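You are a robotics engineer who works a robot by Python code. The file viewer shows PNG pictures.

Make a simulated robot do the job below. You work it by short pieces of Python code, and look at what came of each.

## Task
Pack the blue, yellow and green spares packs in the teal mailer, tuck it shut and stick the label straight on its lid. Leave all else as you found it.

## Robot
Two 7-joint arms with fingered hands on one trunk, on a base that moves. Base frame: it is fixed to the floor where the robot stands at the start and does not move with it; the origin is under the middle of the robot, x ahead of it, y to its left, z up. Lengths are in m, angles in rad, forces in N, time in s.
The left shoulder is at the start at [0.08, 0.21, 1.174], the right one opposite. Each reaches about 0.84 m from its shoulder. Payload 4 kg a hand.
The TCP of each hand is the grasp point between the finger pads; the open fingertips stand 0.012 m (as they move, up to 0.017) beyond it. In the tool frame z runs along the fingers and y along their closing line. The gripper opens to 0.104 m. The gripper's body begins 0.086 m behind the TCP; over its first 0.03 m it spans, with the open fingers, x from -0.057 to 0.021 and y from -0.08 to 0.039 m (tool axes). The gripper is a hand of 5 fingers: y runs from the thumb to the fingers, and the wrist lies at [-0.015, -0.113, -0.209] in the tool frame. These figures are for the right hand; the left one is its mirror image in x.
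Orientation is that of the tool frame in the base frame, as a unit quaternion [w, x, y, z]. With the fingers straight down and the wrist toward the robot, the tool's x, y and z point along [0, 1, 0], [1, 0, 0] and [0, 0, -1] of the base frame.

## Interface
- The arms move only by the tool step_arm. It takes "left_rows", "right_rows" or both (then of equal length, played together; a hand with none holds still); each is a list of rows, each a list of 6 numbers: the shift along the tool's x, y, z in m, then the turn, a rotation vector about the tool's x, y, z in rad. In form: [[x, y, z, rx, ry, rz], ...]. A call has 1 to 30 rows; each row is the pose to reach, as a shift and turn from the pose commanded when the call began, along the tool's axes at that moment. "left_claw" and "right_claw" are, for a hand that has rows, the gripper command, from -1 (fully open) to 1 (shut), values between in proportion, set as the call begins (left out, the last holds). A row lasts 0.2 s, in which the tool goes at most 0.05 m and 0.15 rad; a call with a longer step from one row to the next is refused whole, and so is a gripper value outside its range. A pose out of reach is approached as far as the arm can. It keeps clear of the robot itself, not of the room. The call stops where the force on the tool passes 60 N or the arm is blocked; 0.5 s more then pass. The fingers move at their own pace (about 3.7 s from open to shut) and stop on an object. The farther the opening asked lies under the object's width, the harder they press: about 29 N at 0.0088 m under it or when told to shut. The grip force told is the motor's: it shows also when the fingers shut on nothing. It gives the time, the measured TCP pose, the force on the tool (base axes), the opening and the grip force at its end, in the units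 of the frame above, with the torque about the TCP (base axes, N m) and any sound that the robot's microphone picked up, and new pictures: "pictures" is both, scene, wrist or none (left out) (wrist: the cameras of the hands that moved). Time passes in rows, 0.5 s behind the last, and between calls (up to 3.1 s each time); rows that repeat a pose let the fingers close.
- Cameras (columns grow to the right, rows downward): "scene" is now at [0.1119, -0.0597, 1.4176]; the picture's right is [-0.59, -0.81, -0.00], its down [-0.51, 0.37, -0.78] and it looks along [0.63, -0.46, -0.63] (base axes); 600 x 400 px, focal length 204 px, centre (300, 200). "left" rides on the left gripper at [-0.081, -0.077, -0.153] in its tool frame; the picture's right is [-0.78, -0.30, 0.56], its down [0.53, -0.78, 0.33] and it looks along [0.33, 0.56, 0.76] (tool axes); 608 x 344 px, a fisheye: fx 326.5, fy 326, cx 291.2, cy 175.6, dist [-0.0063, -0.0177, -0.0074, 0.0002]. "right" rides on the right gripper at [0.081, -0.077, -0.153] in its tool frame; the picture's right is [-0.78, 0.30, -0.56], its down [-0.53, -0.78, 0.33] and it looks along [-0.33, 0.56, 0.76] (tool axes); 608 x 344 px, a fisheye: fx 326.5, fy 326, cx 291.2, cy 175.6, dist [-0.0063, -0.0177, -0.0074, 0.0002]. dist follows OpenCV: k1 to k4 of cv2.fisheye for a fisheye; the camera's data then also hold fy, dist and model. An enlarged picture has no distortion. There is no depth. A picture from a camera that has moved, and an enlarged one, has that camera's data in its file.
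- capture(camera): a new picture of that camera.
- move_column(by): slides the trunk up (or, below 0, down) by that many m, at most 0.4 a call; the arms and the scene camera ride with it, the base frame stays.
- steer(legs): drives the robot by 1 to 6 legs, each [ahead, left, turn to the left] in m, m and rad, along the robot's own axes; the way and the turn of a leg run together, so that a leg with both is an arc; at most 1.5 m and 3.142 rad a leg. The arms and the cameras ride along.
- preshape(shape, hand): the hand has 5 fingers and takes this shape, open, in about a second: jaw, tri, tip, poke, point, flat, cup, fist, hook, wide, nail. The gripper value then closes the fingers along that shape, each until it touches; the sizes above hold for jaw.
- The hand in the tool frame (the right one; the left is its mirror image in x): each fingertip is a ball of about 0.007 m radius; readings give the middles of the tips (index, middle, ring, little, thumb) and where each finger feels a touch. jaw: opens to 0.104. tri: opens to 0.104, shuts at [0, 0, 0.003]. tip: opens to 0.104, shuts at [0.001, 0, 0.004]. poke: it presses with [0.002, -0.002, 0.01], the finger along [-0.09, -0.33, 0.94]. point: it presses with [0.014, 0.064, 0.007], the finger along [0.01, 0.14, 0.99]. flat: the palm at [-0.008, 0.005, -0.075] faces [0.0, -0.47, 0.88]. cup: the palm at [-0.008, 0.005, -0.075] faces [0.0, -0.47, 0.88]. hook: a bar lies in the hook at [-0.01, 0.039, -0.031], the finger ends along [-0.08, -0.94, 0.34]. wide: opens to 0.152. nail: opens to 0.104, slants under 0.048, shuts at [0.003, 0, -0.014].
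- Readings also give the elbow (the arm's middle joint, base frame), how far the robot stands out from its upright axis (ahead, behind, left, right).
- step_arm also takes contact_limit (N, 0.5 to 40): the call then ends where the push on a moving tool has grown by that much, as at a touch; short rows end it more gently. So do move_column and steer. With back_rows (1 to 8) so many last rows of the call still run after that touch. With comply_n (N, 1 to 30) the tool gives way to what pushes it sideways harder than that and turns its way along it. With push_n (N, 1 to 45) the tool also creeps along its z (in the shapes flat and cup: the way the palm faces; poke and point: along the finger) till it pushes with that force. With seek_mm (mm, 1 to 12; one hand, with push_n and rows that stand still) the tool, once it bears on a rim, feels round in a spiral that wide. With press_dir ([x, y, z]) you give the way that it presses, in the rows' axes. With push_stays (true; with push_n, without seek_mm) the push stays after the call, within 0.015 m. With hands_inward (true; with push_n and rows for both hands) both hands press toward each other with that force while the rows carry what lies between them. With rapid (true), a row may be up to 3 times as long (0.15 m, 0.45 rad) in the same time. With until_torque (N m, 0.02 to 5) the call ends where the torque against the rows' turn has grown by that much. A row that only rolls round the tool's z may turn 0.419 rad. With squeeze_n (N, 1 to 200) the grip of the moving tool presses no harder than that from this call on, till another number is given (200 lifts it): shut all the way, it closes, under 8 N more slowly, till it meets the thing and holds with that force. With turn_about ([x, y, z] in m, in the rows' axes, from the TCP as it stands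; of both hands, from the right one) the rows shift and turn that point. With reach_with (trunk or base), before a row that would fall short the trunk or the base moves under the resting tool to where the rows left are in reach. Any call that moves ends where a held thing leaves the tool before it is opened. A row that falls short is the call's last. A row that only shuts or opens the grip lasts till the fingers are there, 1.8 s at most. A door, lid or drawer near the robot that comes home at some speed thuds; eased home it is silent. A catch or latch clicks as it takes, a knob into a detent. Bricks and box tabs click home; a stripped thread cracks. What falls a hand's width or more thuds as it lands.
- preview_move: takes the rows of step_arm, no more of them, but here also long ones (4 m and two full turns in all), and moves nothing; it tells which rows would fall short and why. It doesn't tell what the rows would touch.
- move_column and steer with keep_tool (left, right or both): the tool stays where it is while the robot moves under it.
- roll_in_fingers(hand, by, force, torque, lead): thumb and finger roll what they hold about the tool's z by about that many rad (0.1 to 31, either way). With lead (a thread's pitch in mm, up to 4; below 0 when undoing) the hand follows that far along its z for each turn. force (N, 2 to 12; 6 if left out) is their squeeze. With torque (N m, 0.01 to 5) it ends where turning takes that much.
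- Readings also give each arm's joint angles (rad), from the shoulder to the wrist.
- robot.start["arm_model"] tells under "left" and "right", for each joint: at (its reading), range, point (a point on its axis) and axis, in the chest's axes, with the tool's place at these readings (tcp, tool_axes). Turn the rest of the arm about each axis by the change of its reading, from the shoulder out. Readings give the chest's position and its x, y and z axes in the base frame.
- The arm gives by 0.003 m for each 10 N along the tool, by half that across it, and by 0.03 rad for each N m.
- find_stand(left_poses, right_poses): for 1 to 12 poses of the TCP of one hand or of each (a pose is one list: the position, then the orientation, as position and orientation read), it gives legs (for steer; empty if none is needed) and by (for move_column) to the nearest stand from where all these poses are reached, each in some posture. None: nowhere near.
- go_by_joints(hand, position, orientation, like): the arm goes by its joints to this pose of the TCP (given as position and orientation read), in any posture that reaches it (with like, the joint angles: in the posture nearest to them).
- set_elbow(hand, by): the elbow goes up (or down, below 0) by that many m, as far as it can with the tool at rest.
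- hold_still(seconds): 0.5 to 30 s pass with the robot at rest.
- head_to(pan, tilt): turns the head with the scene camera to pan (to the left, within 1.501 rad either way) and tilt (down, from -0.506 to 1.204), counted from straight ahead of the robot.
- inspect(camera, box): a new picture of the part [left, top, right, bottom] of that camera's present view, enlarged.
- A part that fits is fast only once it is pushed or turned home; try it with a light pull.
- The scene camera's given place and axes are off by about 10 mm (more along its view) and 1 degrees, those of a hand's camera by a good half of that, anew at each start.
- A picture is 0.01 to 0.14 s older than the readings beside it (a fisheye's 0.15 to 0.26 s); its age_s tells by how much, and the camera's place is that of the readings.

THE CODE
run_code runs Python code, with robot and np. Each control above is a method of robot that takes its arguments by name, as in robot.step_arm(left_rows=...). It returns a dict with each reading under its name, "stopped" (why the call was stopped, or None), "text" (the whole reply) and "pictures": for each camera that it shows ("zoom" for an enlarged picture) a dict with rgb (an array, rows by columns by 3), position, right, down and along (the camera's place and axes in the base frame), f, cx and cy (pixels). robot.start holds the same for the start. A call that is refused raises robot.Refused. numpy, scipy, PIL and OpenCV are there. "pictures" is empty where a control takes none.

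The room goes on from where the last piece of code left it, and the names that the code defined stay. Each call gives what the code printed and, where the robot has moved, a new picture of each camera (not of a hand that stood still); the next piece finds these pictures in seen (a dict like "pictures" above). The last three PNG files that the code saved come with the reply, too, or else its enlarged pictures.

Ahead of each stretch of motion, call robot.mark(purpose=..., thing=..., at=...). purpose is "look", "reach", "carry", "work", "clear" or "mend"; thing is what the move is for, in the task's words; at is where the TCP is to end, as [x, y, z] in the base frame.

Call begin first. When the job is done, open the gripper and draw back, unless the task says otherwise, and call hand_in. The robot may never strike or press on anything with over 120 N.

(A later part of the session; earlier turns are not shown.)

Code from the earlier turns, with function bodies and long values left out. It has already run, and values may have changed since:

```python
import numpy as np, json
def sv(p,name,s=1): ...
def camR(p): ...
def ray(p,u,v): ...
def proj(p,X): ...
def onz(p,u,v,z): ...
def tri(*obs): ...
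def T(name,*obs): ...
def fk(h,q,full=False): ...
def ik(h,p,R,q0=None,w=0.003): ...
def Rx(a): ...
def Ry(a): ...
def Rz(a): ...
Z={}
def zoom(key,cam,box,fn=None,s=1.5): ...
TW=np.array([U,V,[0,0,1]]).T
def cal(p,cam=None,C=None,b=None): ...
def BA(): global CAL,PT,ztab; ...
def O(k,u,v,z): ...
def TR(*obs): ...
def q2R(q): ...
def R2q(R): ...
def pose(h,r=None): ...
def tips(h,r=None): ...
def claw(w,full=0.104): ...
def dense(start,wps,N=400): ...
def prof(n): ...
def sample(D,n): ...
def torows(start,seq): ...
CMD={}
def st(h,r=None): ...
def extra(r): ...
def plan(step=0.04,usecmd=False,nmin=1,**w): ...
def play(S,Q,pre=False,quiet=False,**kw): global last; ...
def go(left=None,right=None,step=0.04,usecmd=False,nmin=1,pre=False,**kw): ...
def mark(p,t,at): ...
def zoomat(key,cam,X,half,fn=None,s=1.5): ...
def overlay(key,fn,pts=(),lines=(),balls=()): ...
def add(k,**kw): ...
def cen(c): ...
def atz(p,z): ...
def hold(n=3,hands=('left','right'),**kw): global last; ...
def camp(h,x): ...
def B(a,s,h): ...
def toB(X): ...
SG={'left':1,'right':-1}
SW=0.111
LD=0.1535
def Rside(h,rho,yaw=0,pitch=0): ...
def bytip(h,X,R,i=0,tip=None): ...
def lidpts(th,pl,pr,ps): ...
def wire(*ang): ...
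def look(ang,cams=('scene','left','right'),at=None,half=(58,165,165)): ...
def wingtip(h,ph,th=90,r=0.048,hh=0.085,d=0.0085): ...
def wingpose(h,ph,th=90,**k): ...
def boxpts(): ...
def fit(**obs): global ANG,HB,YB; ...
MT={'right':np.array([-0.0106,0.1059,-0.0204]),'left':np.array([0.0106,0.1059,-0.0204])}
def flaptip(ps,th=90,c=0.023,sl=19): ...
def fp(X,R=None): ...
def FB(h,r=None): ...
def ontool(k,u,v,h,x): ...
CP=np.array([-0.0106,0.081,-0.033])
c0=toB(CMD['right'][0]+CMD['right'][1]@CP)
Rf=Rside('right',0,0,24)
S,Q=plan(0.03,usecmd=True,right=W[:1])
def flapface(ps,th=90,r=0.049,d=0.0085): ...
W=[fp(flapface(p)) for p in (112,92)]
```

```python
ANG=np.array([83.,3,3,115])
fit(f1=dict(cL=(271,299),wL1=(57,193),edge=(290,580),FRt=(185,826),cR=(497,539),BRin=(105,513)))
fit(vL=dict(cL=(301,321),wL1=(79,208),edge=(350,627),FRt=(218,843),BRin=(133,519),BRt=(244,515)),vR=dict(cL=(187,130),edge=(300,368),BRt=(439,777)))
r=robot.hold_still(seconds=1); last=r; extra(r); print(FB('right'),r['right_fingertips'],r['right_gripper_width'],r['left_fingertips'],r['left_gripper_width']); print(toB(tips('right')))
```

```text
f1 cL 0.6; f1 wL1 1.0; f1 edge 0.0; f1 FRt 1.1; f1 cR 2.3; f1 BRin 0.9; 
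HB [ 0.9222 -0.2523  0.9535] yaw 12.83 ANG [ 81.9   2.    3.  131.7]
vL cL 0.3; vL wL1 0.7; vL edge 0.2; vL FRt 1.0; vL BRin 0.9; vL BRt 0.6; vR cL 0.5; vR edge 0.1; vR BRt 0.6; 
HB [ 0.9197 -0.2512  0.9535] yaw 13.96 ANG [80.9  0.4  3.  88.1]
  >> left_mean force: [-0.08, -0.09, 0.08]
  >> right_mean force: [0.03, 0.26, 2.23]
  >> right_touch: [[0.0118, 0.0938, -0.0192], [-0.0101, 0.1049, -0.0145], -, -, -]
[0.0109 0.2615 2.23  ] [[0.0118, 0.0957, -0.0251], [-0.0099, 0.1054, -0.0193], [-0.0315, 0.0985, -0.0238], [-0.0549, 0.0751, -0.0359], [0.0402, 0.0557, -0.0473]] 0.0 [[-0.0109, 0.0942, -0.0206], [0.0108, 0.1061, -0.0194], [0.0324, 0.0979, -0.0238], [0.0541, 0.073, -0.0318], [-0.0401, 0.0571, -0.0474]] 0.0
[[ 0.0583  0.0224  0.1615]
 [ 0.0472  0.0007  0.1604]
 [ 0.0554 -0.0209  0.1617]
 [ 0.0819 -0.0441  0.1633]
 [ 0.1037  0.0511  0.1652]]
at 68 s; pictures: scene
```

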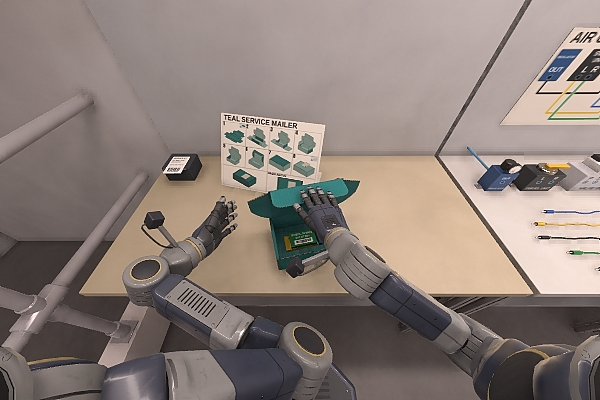

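```python
HB=np.array([0.9205,-0.2512,0.9535]); YB=13.6
CPh={'right':np.array([-0.0106,0.081,-0.033]),'left':np.array([0.0106,0.081,-0.033])}
def Rw(h,th=85,toe=15): return Rside(h,90,38-toe,-(90-th)-8)
def wedge(h,ph,th=85,gap=0,hh=0.09,da=0): 
    X=wingtip(h,ph,th,r=0.065,hh=hh,d=0.001)+Rz(YB)@np.array([-da,SG[h]*gap,0]); return bytip(h,X,Rw(h,th),tip=CPh[h])
def wface(h,ph,th=85,hh=0.087,r=0.042,da=0,toe=15): return bytip(h,wingtip(h,ph,th,r=r,hh=hh,d=0.008)+Rz(YB)@np.array([-da,0,0]),Rw(h,th,toe),tip=MT[h])
WR=[fp(B(0.06,-0.02,0.205)),bytip('right',B(0.05,-0.17,0.20),Rside('right',45,10,5),tip=MT['right']),wedge('right',0,gap=0.025,hh=0.115),wedge('right',0,gap=0.015)]
WL=[wedge('left',0,gap=0.015)]
S={h:pose(h) for h in SG}
Q={h:([WL[0]]*4 if h=='left' else WR)+[wedge(h,p) for p in (0,30,60)]+[wface(h,p) for p in (90,110,130)] for h in SG}
r=play(S,Q,pre=True)
ch=TW.T@np.array(last['chest position']); print(ch)
for h in SG:
    q=np.array(last[h+'_joint angles'])
    for p,R in Q[h]:
        q,e=ik(h,p-ch,R,q); pts=fk(h,q,True)[2]; print(h,q.round(2),round(e,4),'elb',(pts[3]+ch).round(2),'wr',(pts[5]+ch).round(2),'cam',camp(h,(p,R)).round(2))
```

```text
10 rows; every row is in reach
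left fingertips at the last pose, as now bent (base frame): [[0.713, -0.496, 1.062], [0.72, -0.494, 1.038], [0.707, -0.491, 1.018], [0.676, -0.488, 1.004], [0.678, -0.481, 1.1]]
right fingertips at the last pose, as now bent (base frame): [[0.686, -0.669, 1.059], [0.692, -0.668, 1.035], [0.678, -0.667, 1.016], [0.648, -0.665, 1.0], [0.648, -0.668, 1.097]]
[ 0.3493 -0.2344  1.2951]
left [-1.4   1.06  2.27  2.06  0.69 -1.22 -0.1 ] 0.0002 elb [ 0.46 -0.29  1.16] wr [ 0.61 -0.04  1.09] cam [ 0.7  -0.06  1.18]
left [-1.39  1.08  2.27  2.06  0.68 -1.24 -0.12] 0.0002 elb [ 0.46 -0.29  1.16] wr [ 0.61 -0.04  1.09] cam [ 0.7  -0.06  1.18]
left [-1.38  1.08  2.28  2.06  0.68 -1.24 -0.12] 0.0002 elb [ 0.46 -0.29  1.17] wr [ 0.61 -0.04  1.09] cam [ 0.7  -0.06  1.18]
left [-1.38  1.08  2.28  2.06  0.68 -1.25 -0.13] 0.0002 elb [ 0.46 -0.29  1.17] wr [ 0.61 -0.04  1.09] cam [ 0.7  -0.06  1.18]
left [-1.4   1.12  2.27  2.05  0.67 -1.2  -0.16] 0.0002 elb [ 0.46 -0.3   1.18] wr [ 0.62 -0.05  1.09] cam [ 0.7  -0.07  1.18]
left [-1.47  1.22  2.4   2.1   0.74 -1.22 -0.28] 0.0002 elb [ 0.44 -0.31  1.2 ] wr [ 0.59 -0.07  1.09] cam [ 0.67 -0.09  1.17]
left [-1.54  1.32  2.48  2.11  0.8  -1.18 -0.41] 0.0002 elb [ 0.42 -0.32  1.24] wr [ 0.57 -0.1   1.09] cam [ 0.65 -0.12  1.17]
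left [-1.59  1.41  2.5   2.1   0.83 -1.12 -0.51] 0.0002 elb [ 0.41 -0.32  1.26] wr [ 0.56 -0.12  1.09] cam [ 0.64 -0.14  1.18]
left [-1.6   1.44  2.49  2.08  0.84 -1.07 -0.55] 0.0002 elb [ 0.41 -0.32  1.27] wr [ 0.57 -0.14  1.09] cam [ 0.65 -0.16  1.18]
left [-1.61  1.45  2.46  2.04  0.83 -1.02 -0.58] 0.0002 elb [ 0.4  -0.32  1.28] wr [ 0.57 -0.15  1.09] cam [ 0.66 -0.17  1.18]
right [ 0.76  0.53 -1.42  2.33 -0.05 -1.48  0.65] 0.0002 elb [ 0.52 -0.56  1.04] wr [ 0.6  -0.35  1.24] cam [ 0.63 -0.25  1.21]
right [ 1.15  0.64 -0.83  1.96  1.27 -1.45  0.45] 0.0001 elb [ 0.48 -0.6   1.05] wr [ 0.69 -0.58  1.26] cam [ 0.72 -0.47  1.3 ]
right [ 0.98  0.37 -0.71  1.59  1.43 -1.11  0.57] 0.0 elb [ 0.47 -0.53  1.01] wr [ 0.74 -0.59  1.12] cam [ 0.81 -0.54  1.2 ]
right [ 0.93  0.31 -0.66  1.56  1.41 -1.1   0.49] 0.0 elb [ 0.46 -0.51  1.01] wr [ 0.74 -0.58  1.09] cam [ 0.81 -0.53  1.18]
right [ 0.89  0.28 -0.63  1.59  1.37 -1.09  0.51] 0.0 elb [ 0.46 -0.5   1.  ] wr [ 0.74 -0.56  1.09] cam [ 0.8  -0.51  1.18]
right [ 0.9   0.15 -0.55  1.7   1.32 -1.19  0.48] 0.0 elb [ 0.44 -0.47  1.  ] wr [ 0.71 -0.56  1.09] cam [ 0.77 -0.51  1.17]
right [ 0.86  0.02 -0.47  1.8   1.27 -1.23  0.46] 0.0 elb [ 0.41 -0.44  1.  ] wr [ 0.68 -0.55  1.09] cam [ 0.74 -0.49  1.17]
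right [ 0.79 -0.07 -0.42  1.89  1.23 -1.23  0.47] 0.0 elb [ 0.39 -0.42  1.  ] wr [ 0.66 -0.53  1.09] cam [ 0.72 -0.47  1.18]
right [ 0.72 -0.1  -0.39  1.91  1.21 -1.19  0.48] 0.0 elb [ 0.39 -0.42  1.  ] wr [ 0.66 -0.51  1.09] cam [ 0.72 -0.46  1.18]
right [ 0.66 -0.11 -0.39  1.92  1.18 -1.14  0.5 ] 0.0 elb [ 0.38 -0.42  1.  ] wr [ 0.66 -0.5   1.09] cam [ 0.72 -0.44  1.18]
at 68 s; pictures: scene
```

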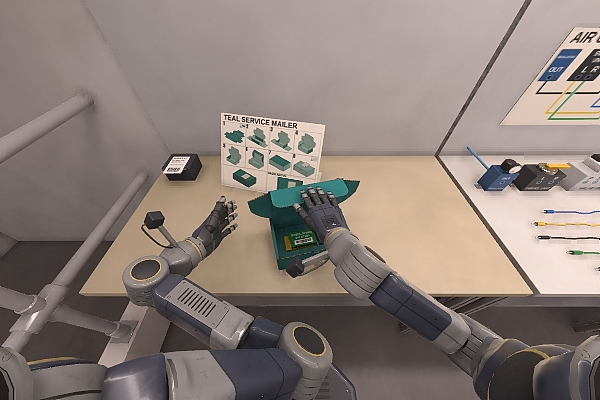

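```python
mark('reach','both wings of the mailer lid',WR[-1][0])
r=go(left=WL,right=WR,step=0.04)
r=robot.steer(legs=[[-0.12,-0.03,0.0]],keep_tool='both'); last=r; st('left'); st('right'); extra(r); print(r['robot x, y, heading'])
CMD.clear()
for h in SG: print(toB(tips(h)))
look((84,2,2,78),half=(62,130,130),at=B(0.04,0.0,0.09))
```

```text
left p [ 0.8271 -0.1408  1.0678] z [ 0.584 -0.807 -0.089] y [ 0.781  0.589 -0.208] F [ 0.2 -0.   1.1] w 0.0 grip 0.0 q [-1.473, 0.979, 2.251, 2.075, 0.719, -1.182, -0.01] elb [ 0.44 -0.28  1.14]
right p [ 0.8867 -0.3904  1.0653] z [ 0.151  0.985 -0.087] y [ 0.962 -0.166 -0.217] F [0.2 0.2 0.2] w 0.0 grip 0.0 q [1.065, 0.335, -0.833, 1.58, 1.447, -1.059, 0.515] elb [ 0.46 -0.53  1.01]
  >> left joints allow a turn about the tool's z of: [3.491, -2.793]
  >> right joints allow a turn about the tool's z of: [2.443, -1.92]
left p [ 0.8265 -0.1383  1.0681] z [ 0.587 -0.805 -0.085] y [ 0.781  0.591 -0.203] F [-0.5  0.1  0.1] w 0.0 grip 0.1 q [-1.018, 0.927, 1.833, 1.717, 0.529, -1.117, 0.073] elb [ 0.42 -0.27  1.12]
right p [ 0.8868 -0.3894  1.0657] z [ 0.147  0.985 -0.088] y [ 0.962 -0.163 -0.218] F [-0.3 -0.2  0.1] w 0.0 grip 0.1 q [0.653, 0.686, -0.759, 1.124, 1.66, -0.801, 0.436] elb [ 0.44 -0.59  1.05]
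[0.1058, -0.3341, -0.391]
[[-0.0143  0.1877  0.1079]
 [-0.0206  0.1912  0.0842]
 [-0.0069  0.192   0.0652]
 [ 0.0233  0.1896  0.0497]
 [ 0.0228  0.1979  0.1462]]
[[-0.0142 -0.1864  0.1045]
 [-0.0202 -0.1854  0.0812]
 [-0.0068 -0.1862  0.0623]
 [ 0.0242 -0.1883  0.0457]
 [ 0.0235 -0.1916  0.1433]]
at 76 s; pictures: scene, right, left, a.png, b.png, c.png
```

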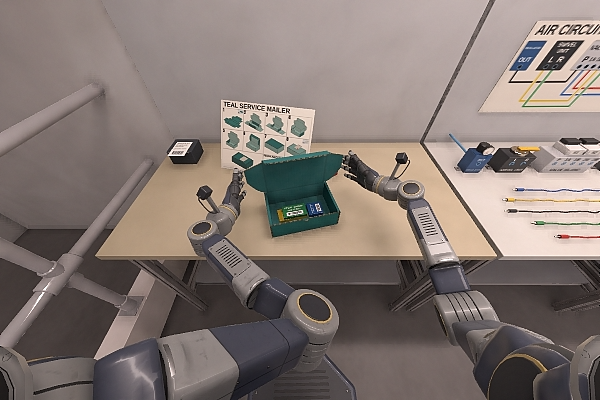

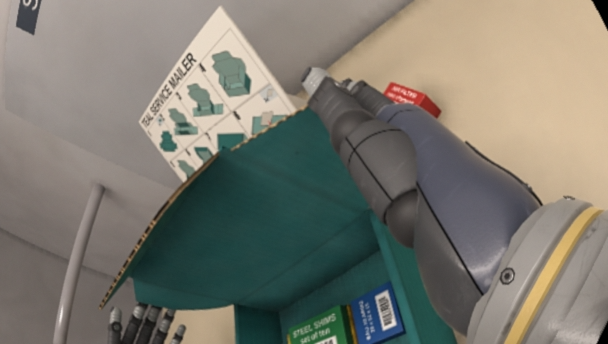

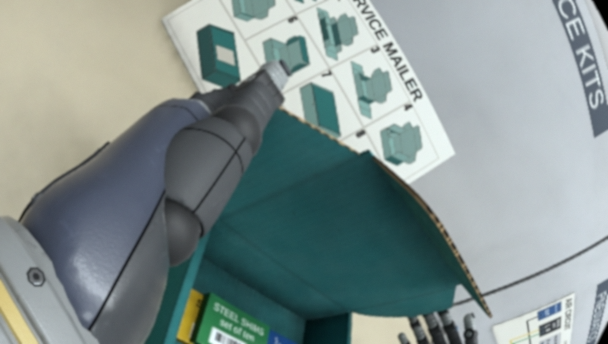

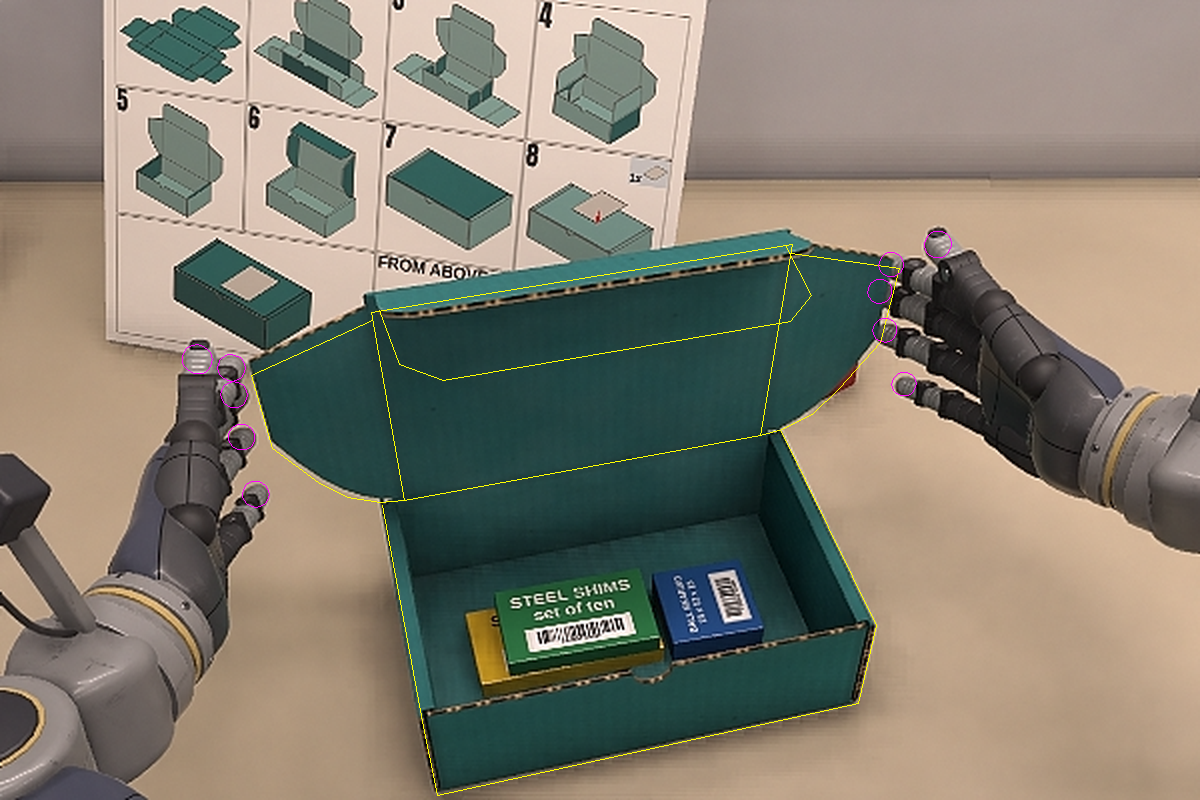

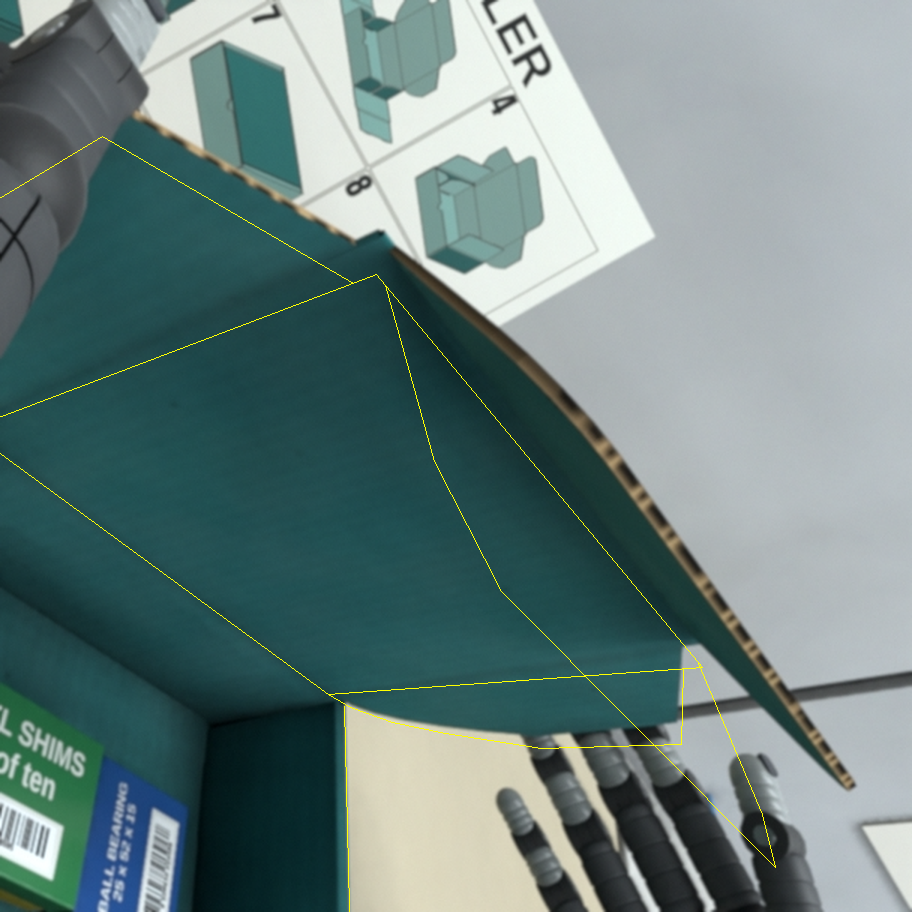

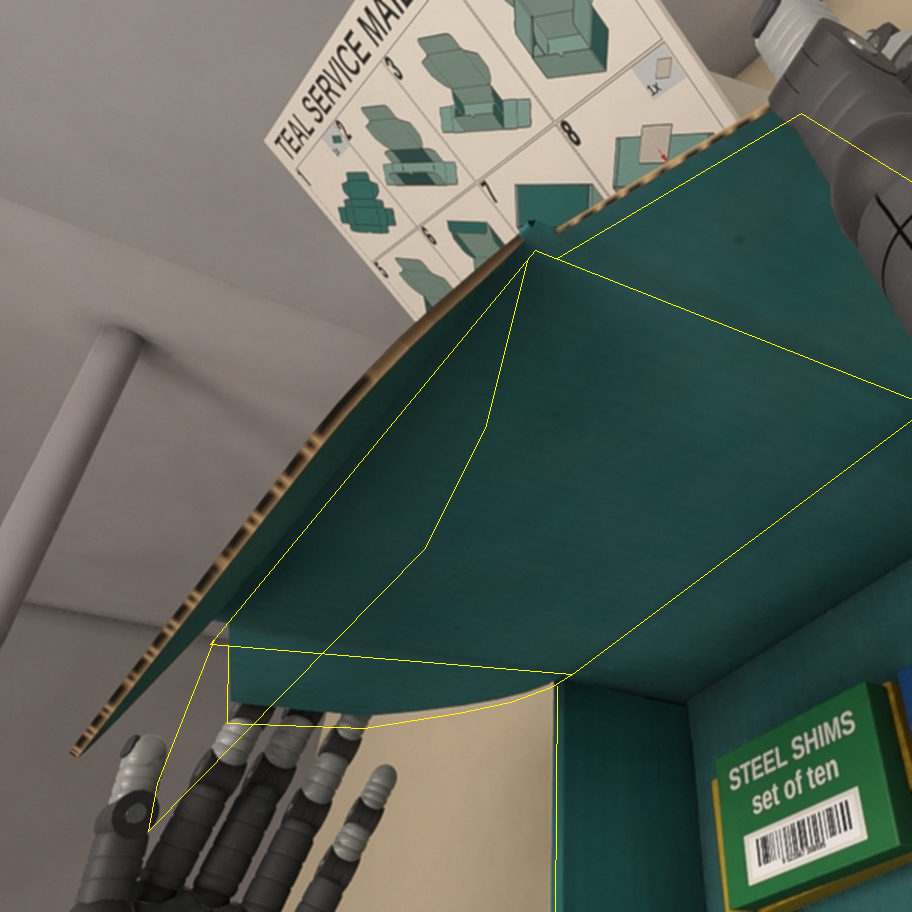

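```python
ANG=np.array([87.,2,2,55])
fit(vS=dict(wL1=(250,361),wL2=(270,434),wR1=(898,257),FLt=(423,712),FRt=(874,624),FRb=(856,703),FLb=(437,793),edge=(600,281)),vL=dict(cL=(385,236),wR1=(680,721),fR2=(852,788),BRin=(209,724),BRt=(346,702)),vR=dict(cR=(530,225),wL1=(230,701),fL2=(74,753),BRin=(689,704),BLt=(555,682)))
th0=ANG[0]
def Rw(h,gam=8,toe=15): return Rside(h,90,38-toe,-gam)
def wq(h,inw,fw,hh=0.097): return bytip(h,B(hh*np.cos(np.radians(th0))+fw,SG[h]*(SW+0.065-inw),hh),Rw(h),tip=CPh[h])
seq=[(-0.006,0.0),(0.0,0.002),(0.004,0.007),(0.008,0.013),(0.012,0.02),(0.017,0.029),(0.023,0.038),(0.03,0.047),(0.037,0.053)]
S={h:pose(h) for h in SG}; Q={h:[wq(h,*x) for x in seq] for h in SG}
r=play(S,Q,pre=True)
mark('work','both wings of the mailer lid',Q['right'][-1][0])
r=play(S,Q,contact_limit=22)
for h in SG: print(FB(h),toB(tips(h))[:3])
look((th0,60,60,55),half=(62,130,130),at=B(0.04,0.0,0.07))
```

```text
vS wL1 0.8; vS wL2 2.5; vS wR1 2.9; vS FLt 3.8; vS FRt 0.8; vS FRb 0.5; vS FLb 0.8; vS edge 1.9; vL cL 2.4; vL wR1 1.2; vL fR2 0.6; vL BRin 1.6; vL BRt 0.8; vR cR 0.9; vR wL1 2.0; vR fL2 0.7; vR BRin 160.7; vR BLt 1.2; 
HB [ 0.9215 -0.2506  0.9535] yaw 13.35 ANG [87.6  0.8  1.3 59.8]
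9 rows; every row is in reach
left fingertips at the last pose, as now bent (base frame): [[0.735, -0.452, 1.07], [0.744, -0.451, 1.047], [0.732, -0.448, 1.027], [0.704, -0.445, 1.009], [0.698, -0.437, 1.105]]
right fingertips at the last pose, as now bent (base frame): [[0.691, -0.718, 1.069], [0.699, -0.719, 1.047], [0.687, -0.718, 1.027], [0.658, -0.715, 1.007], [0.649, -0.716, 1.104]]
left p [ 0.7909 -0.2039  1.0704] z [ 0.597 -0.801 -0.057] y [ 0.791  0.598 -0.129] F [-0.2  1.8 -1.2] w 0.096 grip 0.1 q [-1.332, 0.955, 1.988, 1.794, 0.696, -0.948, -0.084] elb [ 0.35 -0.3   1.13]
right p [ 0.8253 -0.3523  1.0695] z [ 0.166  0.985 -0.054] y [ 0.977 -0.171 -0.124] F [ 0.3 -1.5 -0.8] w 0.0961 grip 0.1 q [0.731, 0.429, -0.775, 1.417, 1.527, -0.757, 0.421] elb [ 0.38 -0.56  1.01]
  >> left_touch: [-, -, [0.0323, 0.0832, -0.0279], -, -]
  >> right_touch: [-, -, [-0.0312, 0.0834, -0.0305], -, -]
  >> left joints allow a turn about the tool's z of: [3.142, -2.967]
  >> right joints allow a turn about the tool's z of: [2.443, -1.571]
[-0.2103  1.7595 -1.2   ] [[0.0378 0.137  0.1187]
 [0.0292 0.1358 0.0937]
 [0.0422 0.1355 0.0734]]
[ 0.0464 -1.529  -0.8   ] [[ 0.0386 -0.1367  0.1165]
 [ 0.0299 -0.136   0.0935]
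 [ 0.0408 -0.1384  0.0726]]
at 80 s; pictures: scene, right, left, a.png, b.png, c.png
```

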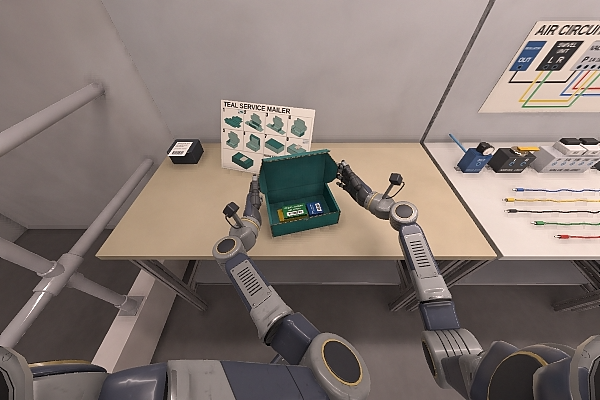

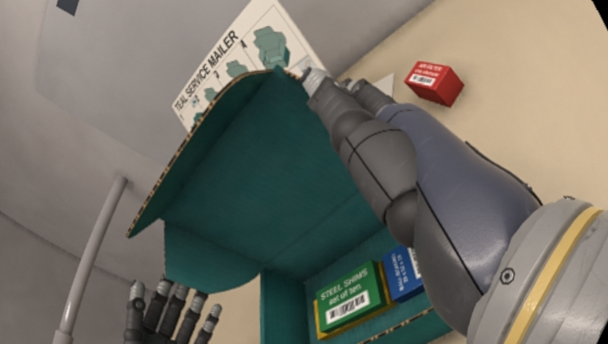

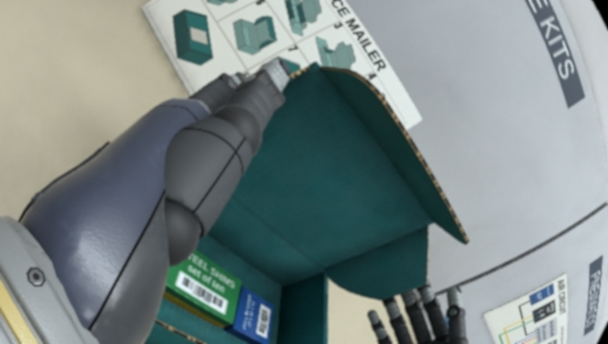

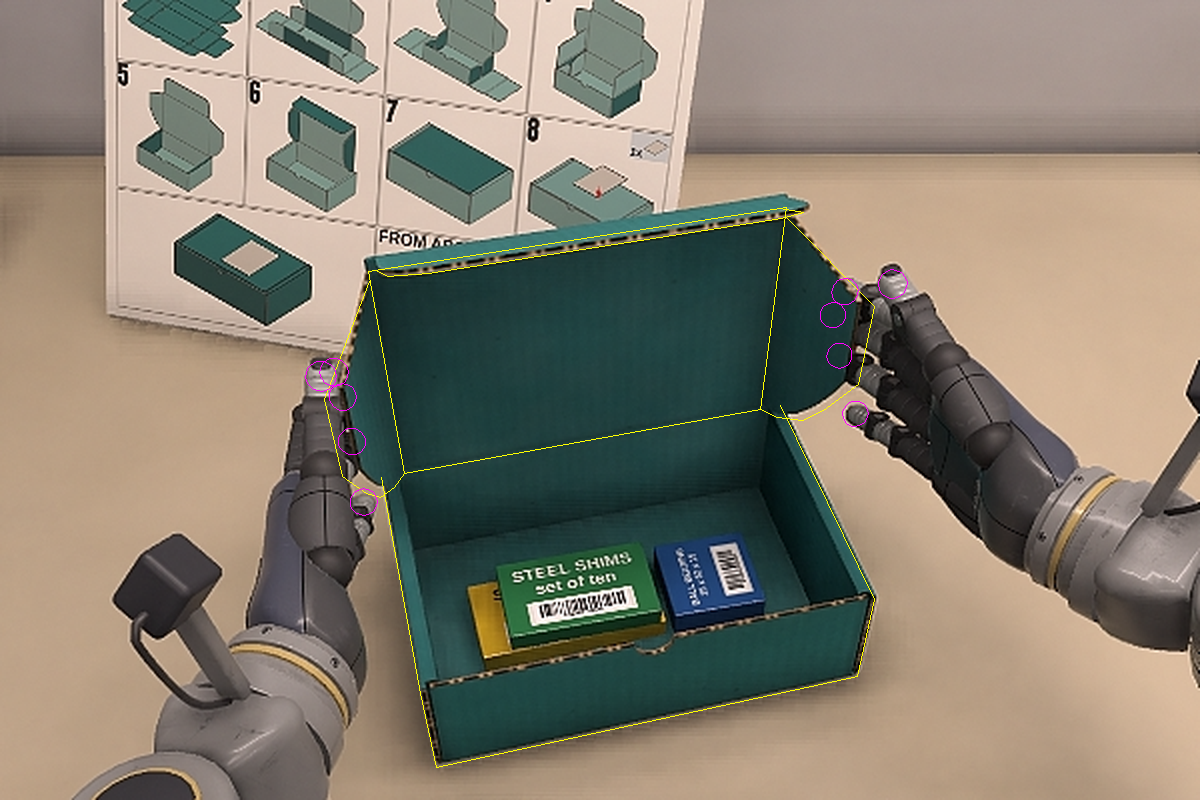

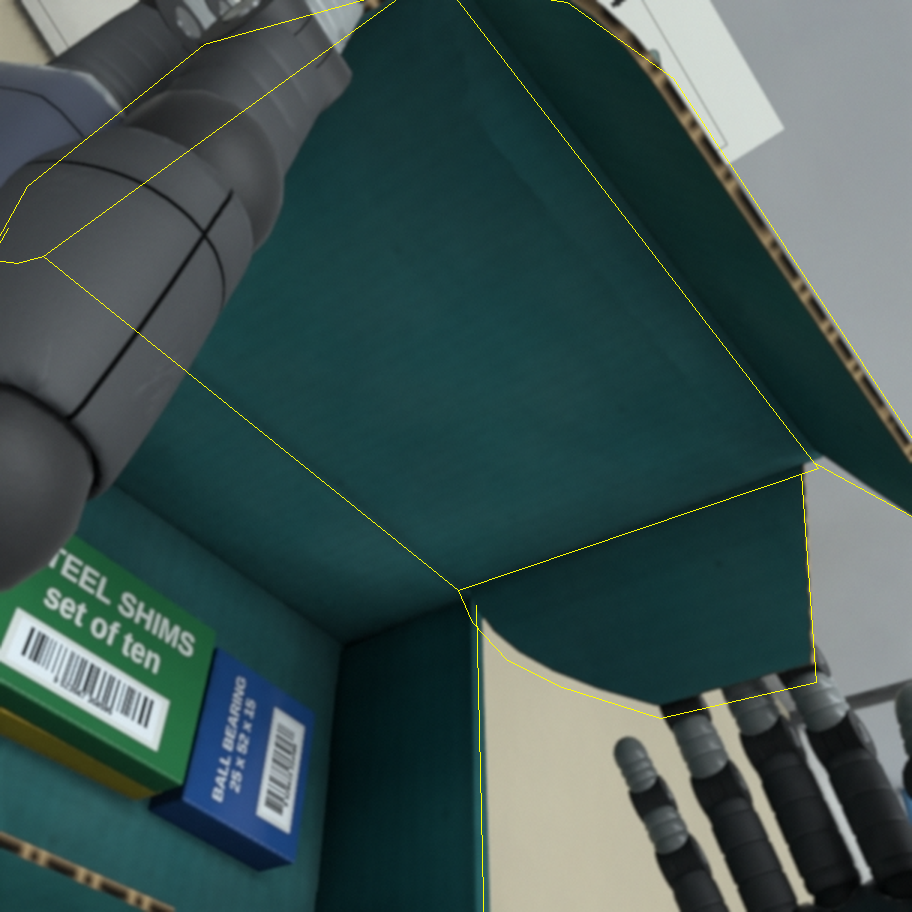

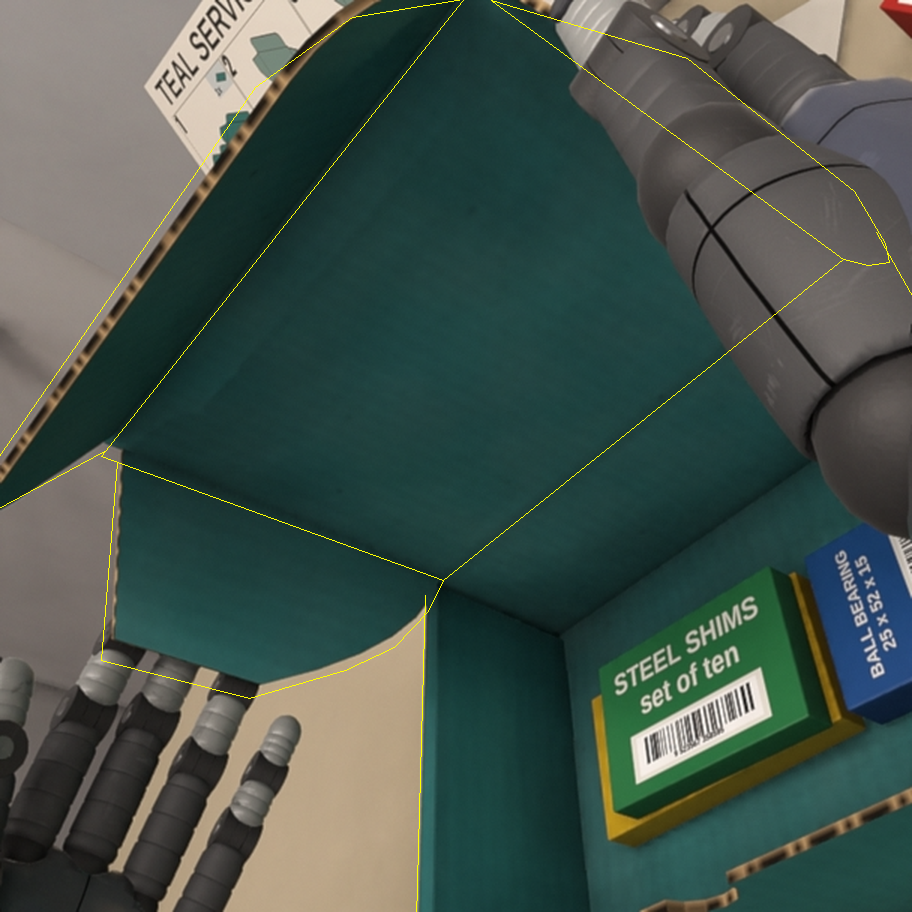

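```python
def Bv(v): return Rz(YB)@(np.array(v)*np.array([-1,1,1]))
def handR(f,n,sl=38):
    f=f/np.linalg.norm(f); n=n-f*(n@f); n/=np.linalg.norm(n); c,s=np.cos(np.radians(sl)),np.sin(np.radians(sl))
    y=c*f-s*n; z=s*f+c*n; return np.array([np.cross(y,z),y,z]).T
def wdrag(h,ph,th,beta,tau,r=0.037,hh=0.094,roll=0,out=0):
    t,p,b,ta=np.radians([th,ph,beta,tau]); e=Bv([np.cos(t),0,np.sin(t)]); n=Bv([np.sin(t),0,-np.cos(t)]); sy=Bv([0,SG[h],0])
    w=np.cos(p)*sy+np.sin(p)*n; m=np.sin(p)*sy-np.cos(p)*n
    f=np.cos(ta)*(-w*np.cos(b)-e*np.sin(b))-m*np.sin(ta); rad=e*np.cos(b)-w*np.sin(b)
    R=handR(f,-m-np.tan(np.radians(roll))*rad)
    return bytip(h,wingtip(h,ph,th,r=r,hh=hh,d=0.0065)+out*sy,R,tip=MT[h])
def dragseq(h): return [wdrag(h,100,th,8+(90-th)*(100/57),25-3*(90-th)/57) for th in (88,84,79,74,69,64,59,54,49,44,39,35,33)]
Q1={h:[wdrag(h,p,90,8,15+p-90) for p in (76,86,95,100)] for h in SG}
Q2={h:dragseq(h) for h in SG}
S=dict(CMD)
for h in SG: print(np.array(torows(S[h],Q1[h])).round(3))
r=play(S,{h:Q1[h]+Q2[h] for h in SG},pre=True)
def iks(h,seq):
    ch=TW.T@np.array(last['chest position']); Rc=TW.T@np.array(last['chest axes']).T; q=np.array(last[h+'_joint angles'])
    for p,R in seq:
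        q,e=ik(h,Rc.T@(p-ch),Rc.T@R,q); pts=fk(h,q,True)[2]; print(h,q.round(2),round(e,4),'elb',(Rc@pts[3]+ch).round(2),'wr',(Rc@pts[5]+ch).round(2),'cam',camp(h,(p,R)).round(2))
for h in SG: iks(h,Q2[h][::3])
```

```text
[[ 0.002 -0.009  0.009 -0.002  0.029  0.017]
 [ 0.001 -0.013  0.013 -0.001  0.009  0.004]
 [-0.    -0.016  0.018  0.001 -0.011 -0.004]
 [-0.001 -0.018  0.02   0.002 -0.023 -0.007]]
[[-0.002 -0.009  0.009 -0.002 -0.029 -0.017]
 [-0.001 -0.013  0.013 -0.001 -0.009 -0.004]
 [ 0.    -0.016  0.018  0.001  0.011  0.004]
 [ 0.001 -0.018  0.02   0.002  0.023  0.007]]
17 rows; every row is in reach
left fingertips at the last pose, as now bent (base frame): [[0.682, -0.46, 0.996], [0.671, -0.466, 0.974], [0.648, -0.463, 0.967], [0.615, -0.457, 0.974], [0.678, -0.442, 1.045]]
right fingertips at the last pose, as now bent (base frame): [[0.642, -0.69, 0.995], [0.635, -0.681, 0.973], [0.612, -0.677, 0.965], [0.578, -0.673, 0.971], [0.633, -0.705, 1.045]]
left [-1.4   0.99  1.99  1.78  0.69 -0.88 -0.07] 0.0001 elb [ 0.33 -0.31  1.14] wr [ 0.57 -0.13  1.08] cam [ 0.65 -0.15  1.17]
left [-1.4   1.1   2.01  1.89  0.45 -0.96  0.16] 0.0001 elb [ 0.34 -0.32  1.17] wr [ 0.56 -0.13  1.11] cam [ 0.65 -0.14  1.19]
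left [-1.36  1.14  1.97  1.95  0.23 -1.09  0.42] 0.0001 elb [ 0.35 -0.33  1.18] wr [ 0.56 -0.12  1.14] cam [ 0.66 -0.12  1.2 ]
left [-1.28  1.1   1.87  1.94  0.07 -1.27  0.69] 0.0001 elb [ 0.37 -0.32  1.16] wr [ 0.57 -0.1   1.15] cam [ 0.68 -0.1   1.19]
left [-1.18  1.01  1.75  1.89  0.02 -1.42  0.88] 0.0001 elb [ 0.39 -0.3   1.14] wr [ 0.59 -0.08  1.16] cam [ 0.71 -0.08  1.18]
right [ 0.7   0.36 -0.76  1.49  1.43 -0.75  0.53] 0.0 elb [ 0.37 -0.54  1.01] wr [ 0.66 -0.52  1.08] cam [ 0.72 -0.47  1.17]
right [ 0.73  0.37 -0.75  1.59  1.24 -0.89  0.87] 0.0 elb [ 0.37 -0.55  1.01] wr [ 0.65 -0.52  1.11] cam [ 0.73 -0.48  1.19]
right [ 0.75  0.43 -0.76  1.61  1.18 -1.05  1.13] 0.0 elb [ 0.38 -0.56  1.02] wr [ 0.66 -0.53  1.14] cam [ 0.75 -0.49  1.2 ]
right [ 0.76  0.55 -0.8   1.54  1.23 -1.17  1.3 ] 0.0 elb [ 0.41 -0.58  1.03] wr [ 0.68 -0.55  1.15] cam [ 0.78 -0.49  1.19]
right [ 0.76  0.67 -0.86  1.43  1.32 -1.23  1.38] 0.0 elb [ 0.43 -0.6   1.05] wr [ 0.71 -0.55  1.16] cam [ 0.81 -0.5   1.18]
at 80 s; pictures: scene
```

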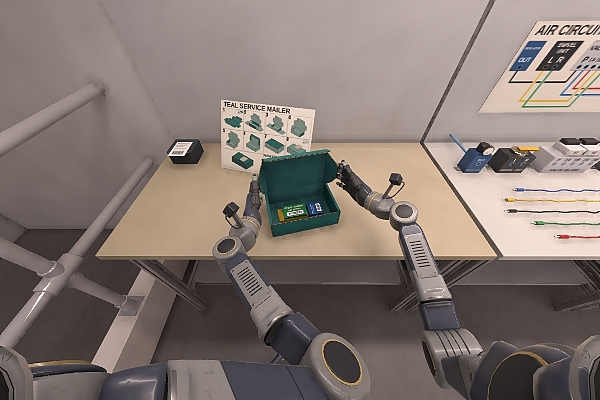

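```python
mark('work','mailer lid and its wings',Q2['right'][5][0])
r=play(dict(CMD),{h:Q1[h]+Q2[h][:6] for h in SG})
for h in SG: print(FB(h),toB(tips(h))[:3])
look((64,100,100,58),half=(62,130,130),at=B(0.06,0.0,0.06))
```

```text
left p [ 0.7639 -0.2299  1.0818] z [ 0.581 -0.813 -0.041] y [ 0.709  0.53  -0.465] F [1.  1.4 0.3] w 0.0001 grip 0.1 q [-1.349, 1.218, 2.032, 1.948, 0.293, -1.061, 0.241] elb [ 0.35 -0.34  1.2 ]
right p [ 0.7887 -0.3408  1.0788] z [ 0.151  0.988 -0.043] y [ 0.869 -0.153 -0.47 ] F [ 0.7 -0.3  0.8] w 0.0001 grip 0.1 q [0.812, 0.421, -0.848, 1.625, 1.199, -0.96, 1.077] elb [ 0.37 -0.56  1.02]
  >> left_touch: [-, [0.0102, 0.1037, -0.0137], -, -, -]
  >> right_touch: [-, [-0.0109, 0.1034, -0.0127], -, -, -]
  >> left joints allow a turn about the tool's z of: [3.665, -2.618]
  >> right joints allow a turn about the tool's z of: [2.269, -2.443]
[-1.3295  1.1369  0.3   ] [[0.0748 0.1155 0.0962]
 [0.0736 0.1097 0.071 ]
 [0.0931 0.1087 0.0541]]
[-0.5762 -0.4099  0.8   ] [[ 0.076  -0.1156  0.0926]
 [ 0.0772 -0.1091  0.0669]
 [ 0.095  -0.108   0.0518]]
at 83 s; pictures: scene, right, left, a.png, b.png, c.png
```

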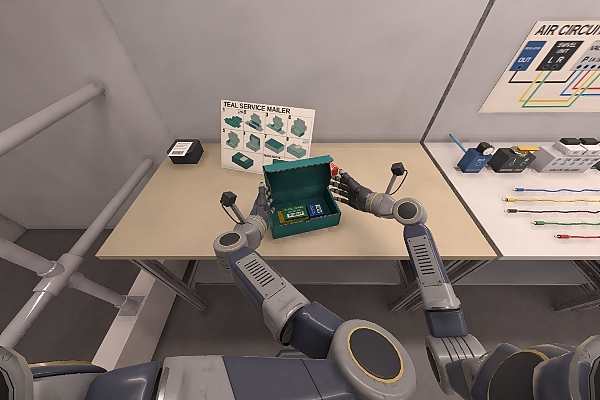

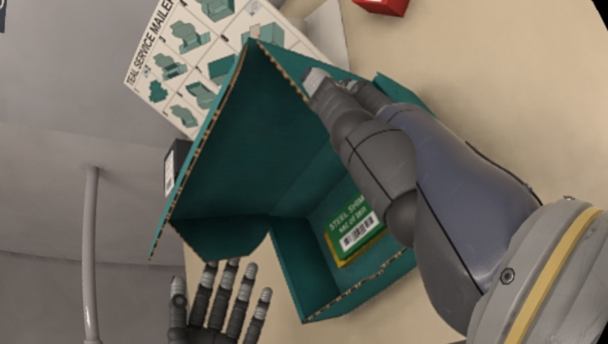

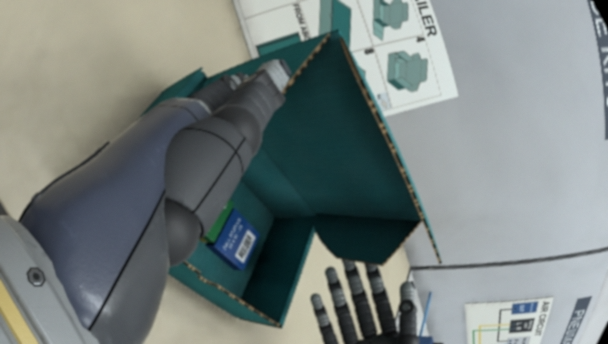

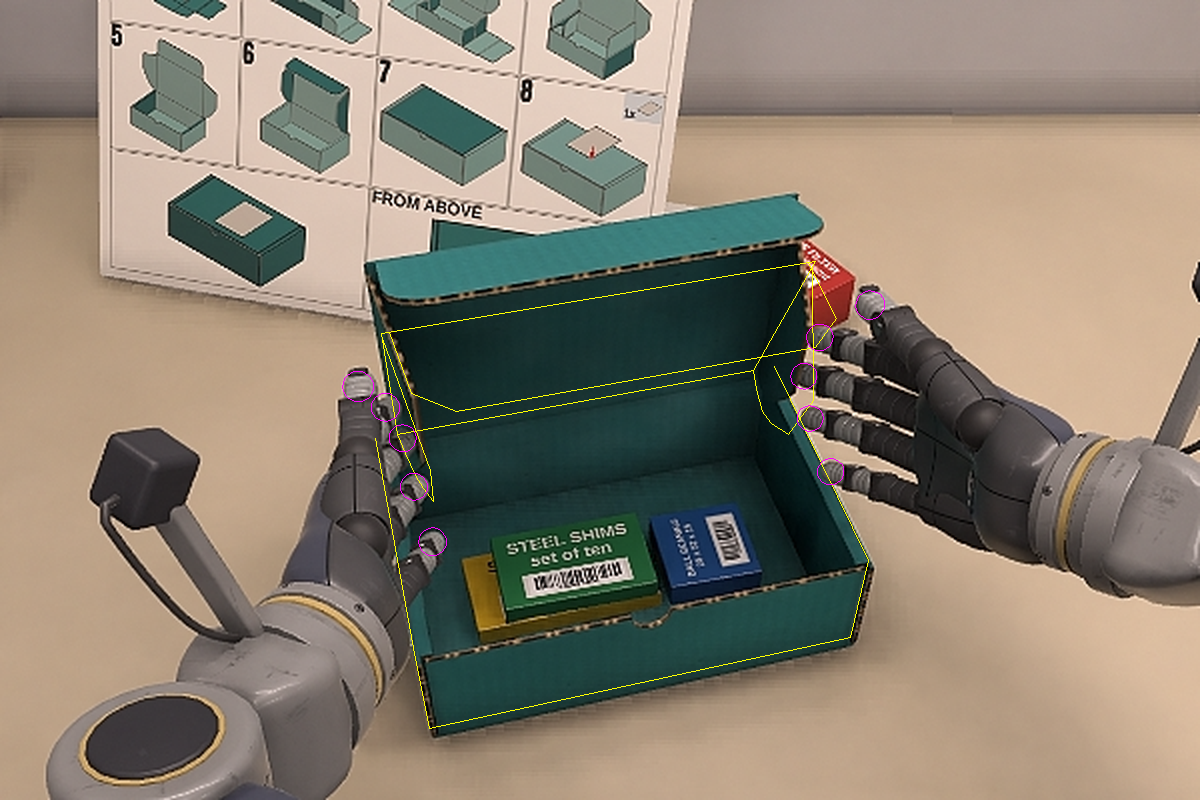

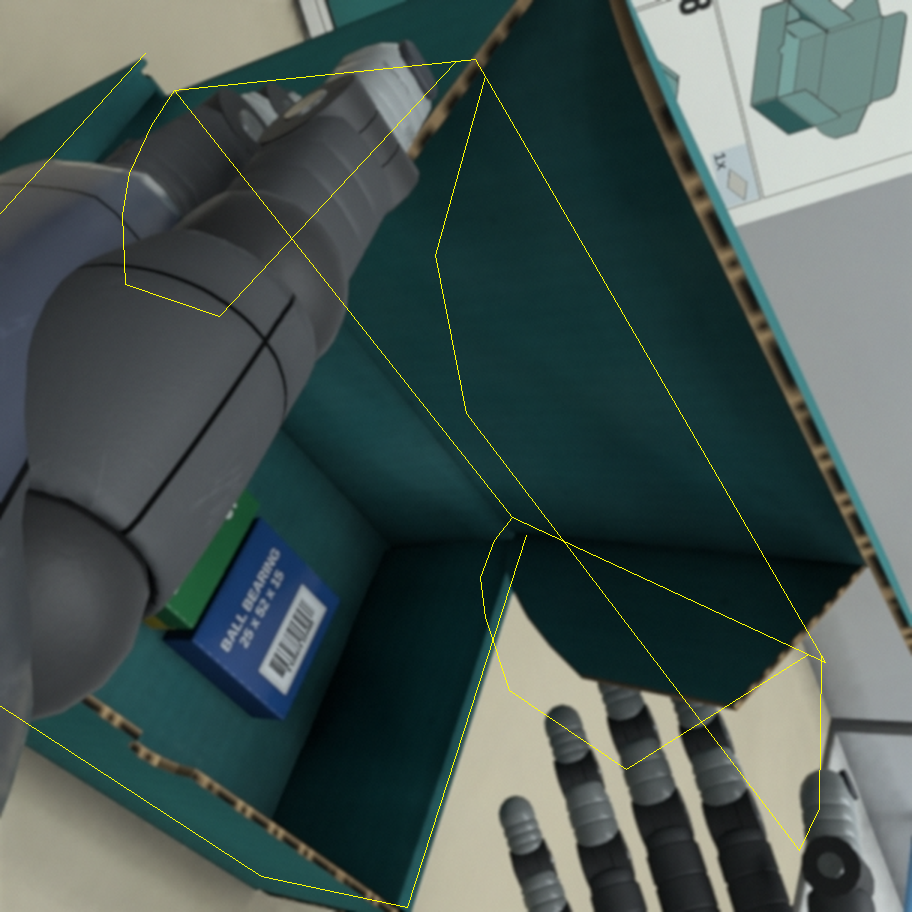

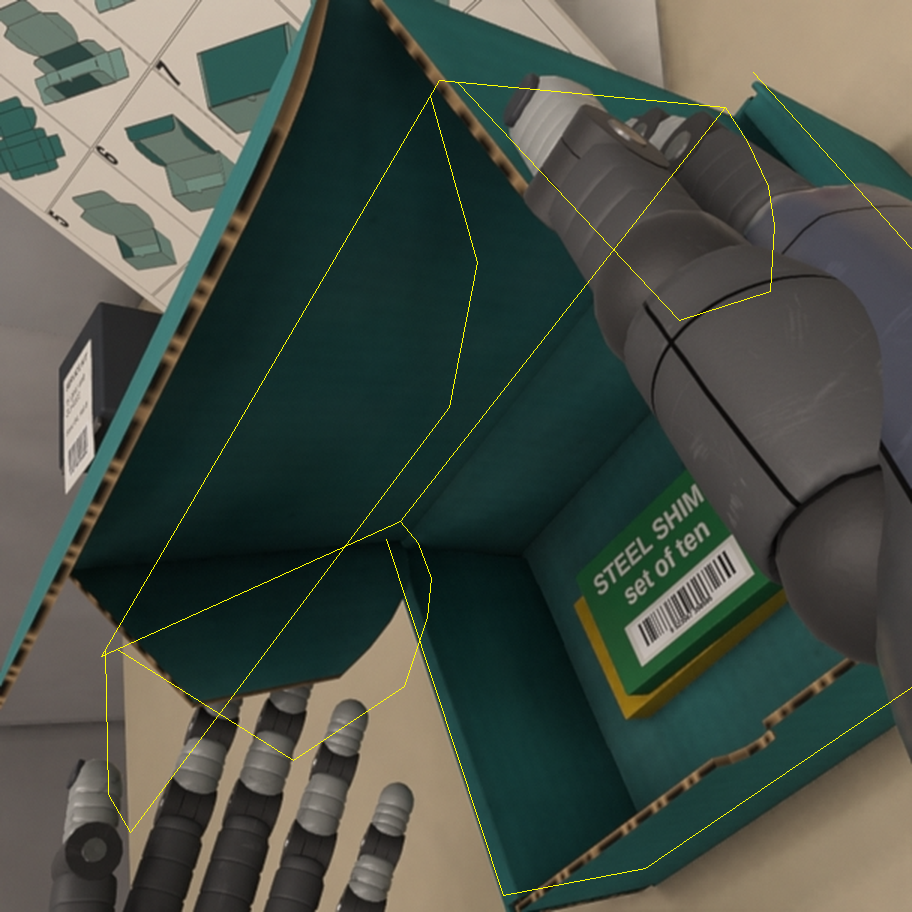

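```python
ANG=np.array([80.,100,100,58])
fit(vS=dict(cL=(366,264),cR=(797,196),FLt=(420,657),FRt=(873,564),FRb=(854,643),FLb=(433,736),edge=(600,272)),vL=dict(wR1=(735,709),wR2=(583,678),wR0=(862,568),BRin=(387,548),BLt=(143,57)),vR=dict(wL1=(198,703),wL2=(340,676),wL0=(74,578),BLin=(525,555),BRt=(754,82)))
for h in SG: print(toB(tips(h)), last[h+'_fingertips'])
def clamp(h,th,out=0,ph=94,tau=8,beta=45,r=-0.0065): return wdrag(h,ph,th,beta,tau,r=r,hh=0.10,out=out+0.002)
WA={h:[wdrag(h,90,86,38,14,r=0.03,hh=0.09,out=0.016),clamp(h,88,0.014,ph=90),clamp(h,88,0.007)] for h in SG}
S,Q=plan(0.015,usecmd=True,**WA)
for p,R in Q['right']: print(toB(p+R@MT['right']).round(3),end=' ')
r=play(S,{h:Q[h]+[clamp(h,t,-0.004) for t in (88,80,70,60,50)] for h in SG},pre=True)
```

```text
vS cL 1.6; vS cR 1.4; vS FLt 2.9; vS FRt 1.0; vS FRb 0.5; vS FLb 0.3; vS edge 0.0; vL wR1 1.6; vL wR2 1.5; vL wR0 2.8; vL BRin 2.4; vL BLt 2.0; vR wL1 0.8; vR wL2 0.6; vR wL0 6.0; vR BLin 3.2; vR BRt 2.0; 
HB [ 0.9167 -0.2519  0.9535] yaw 13.71 ANG [80.5 97.1 96.1 58.7]
[[0.0691 0.1161 0.0962]
 [0.0679 0.1103 0.071 ]
 [0.0874 0.1094 0.0541]
 [0.1205 0.1057 0.0472]
 [0.0964 0.1269 0.1391]] [[-0.0128, 0.0956, -0.0254], [0.0098, 0.1063, -0.0186], [0.0335, 0.0979, -0.0243], [0.0549, 0.0729, -0.0329], [-0.0401, 0.0571, -0.0474]]
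[[ 0.0717 -0.115   0.0926]
 [ 0.0729 -0.1084  0.0669]
 [ 0.0906 -0.1072  0.0518]
 [ 0.1231 -0.1079  0.0431]
 [ 0.1003 -0.1253  0.1366]] [[0.0128, 0.0959, -0.025], [-0.0113, 0.1047, -0.0183], [-0.0328, 0.097, -0.0233], [-0.0549, 0.0751, -0.0359], [0.0402, 0.0557, -0.0473]]
[ 0.068 -0.113  0.07 ] [ 0.063 -0.118  0.073] [ 0.056 -0.123  0.077] [ 0.049 -0.127  0.081] [ 0.041 -0.131  0.085] [ 0.033 -0.135  0.089] [ 0.023 -0.137  0.092] [ 0.013 -0.138  0.096] [ 0.003 -0.137  0.099] [-0.003 -0.134  0.1  ] [-0.003 -0.131  0.1  ] [-0.003 -0.128  0.1  ] [-0.003 -0.127  0.1  ] 18 rows; every row is in reach
left fingertips at the last pose, as now bent (base frame): [[0.696, -0.464, 1.058], [0.706, -0.467, 1.035], [0.693, -0.467, 1.013], [0.666, -0.469, 0.994], [0.654, -0.459, 1.09]]
right fingertips at the last pose, as now bent (base frame): [[0.659, -0.691, 1.057], [0.669, -0.692, 1.033], [0.657, -0.688, 1.012], [0.631, -0.681, 0.993], [0.617, -0.683, 1.089]]
at 83 s; pictures: scene
```

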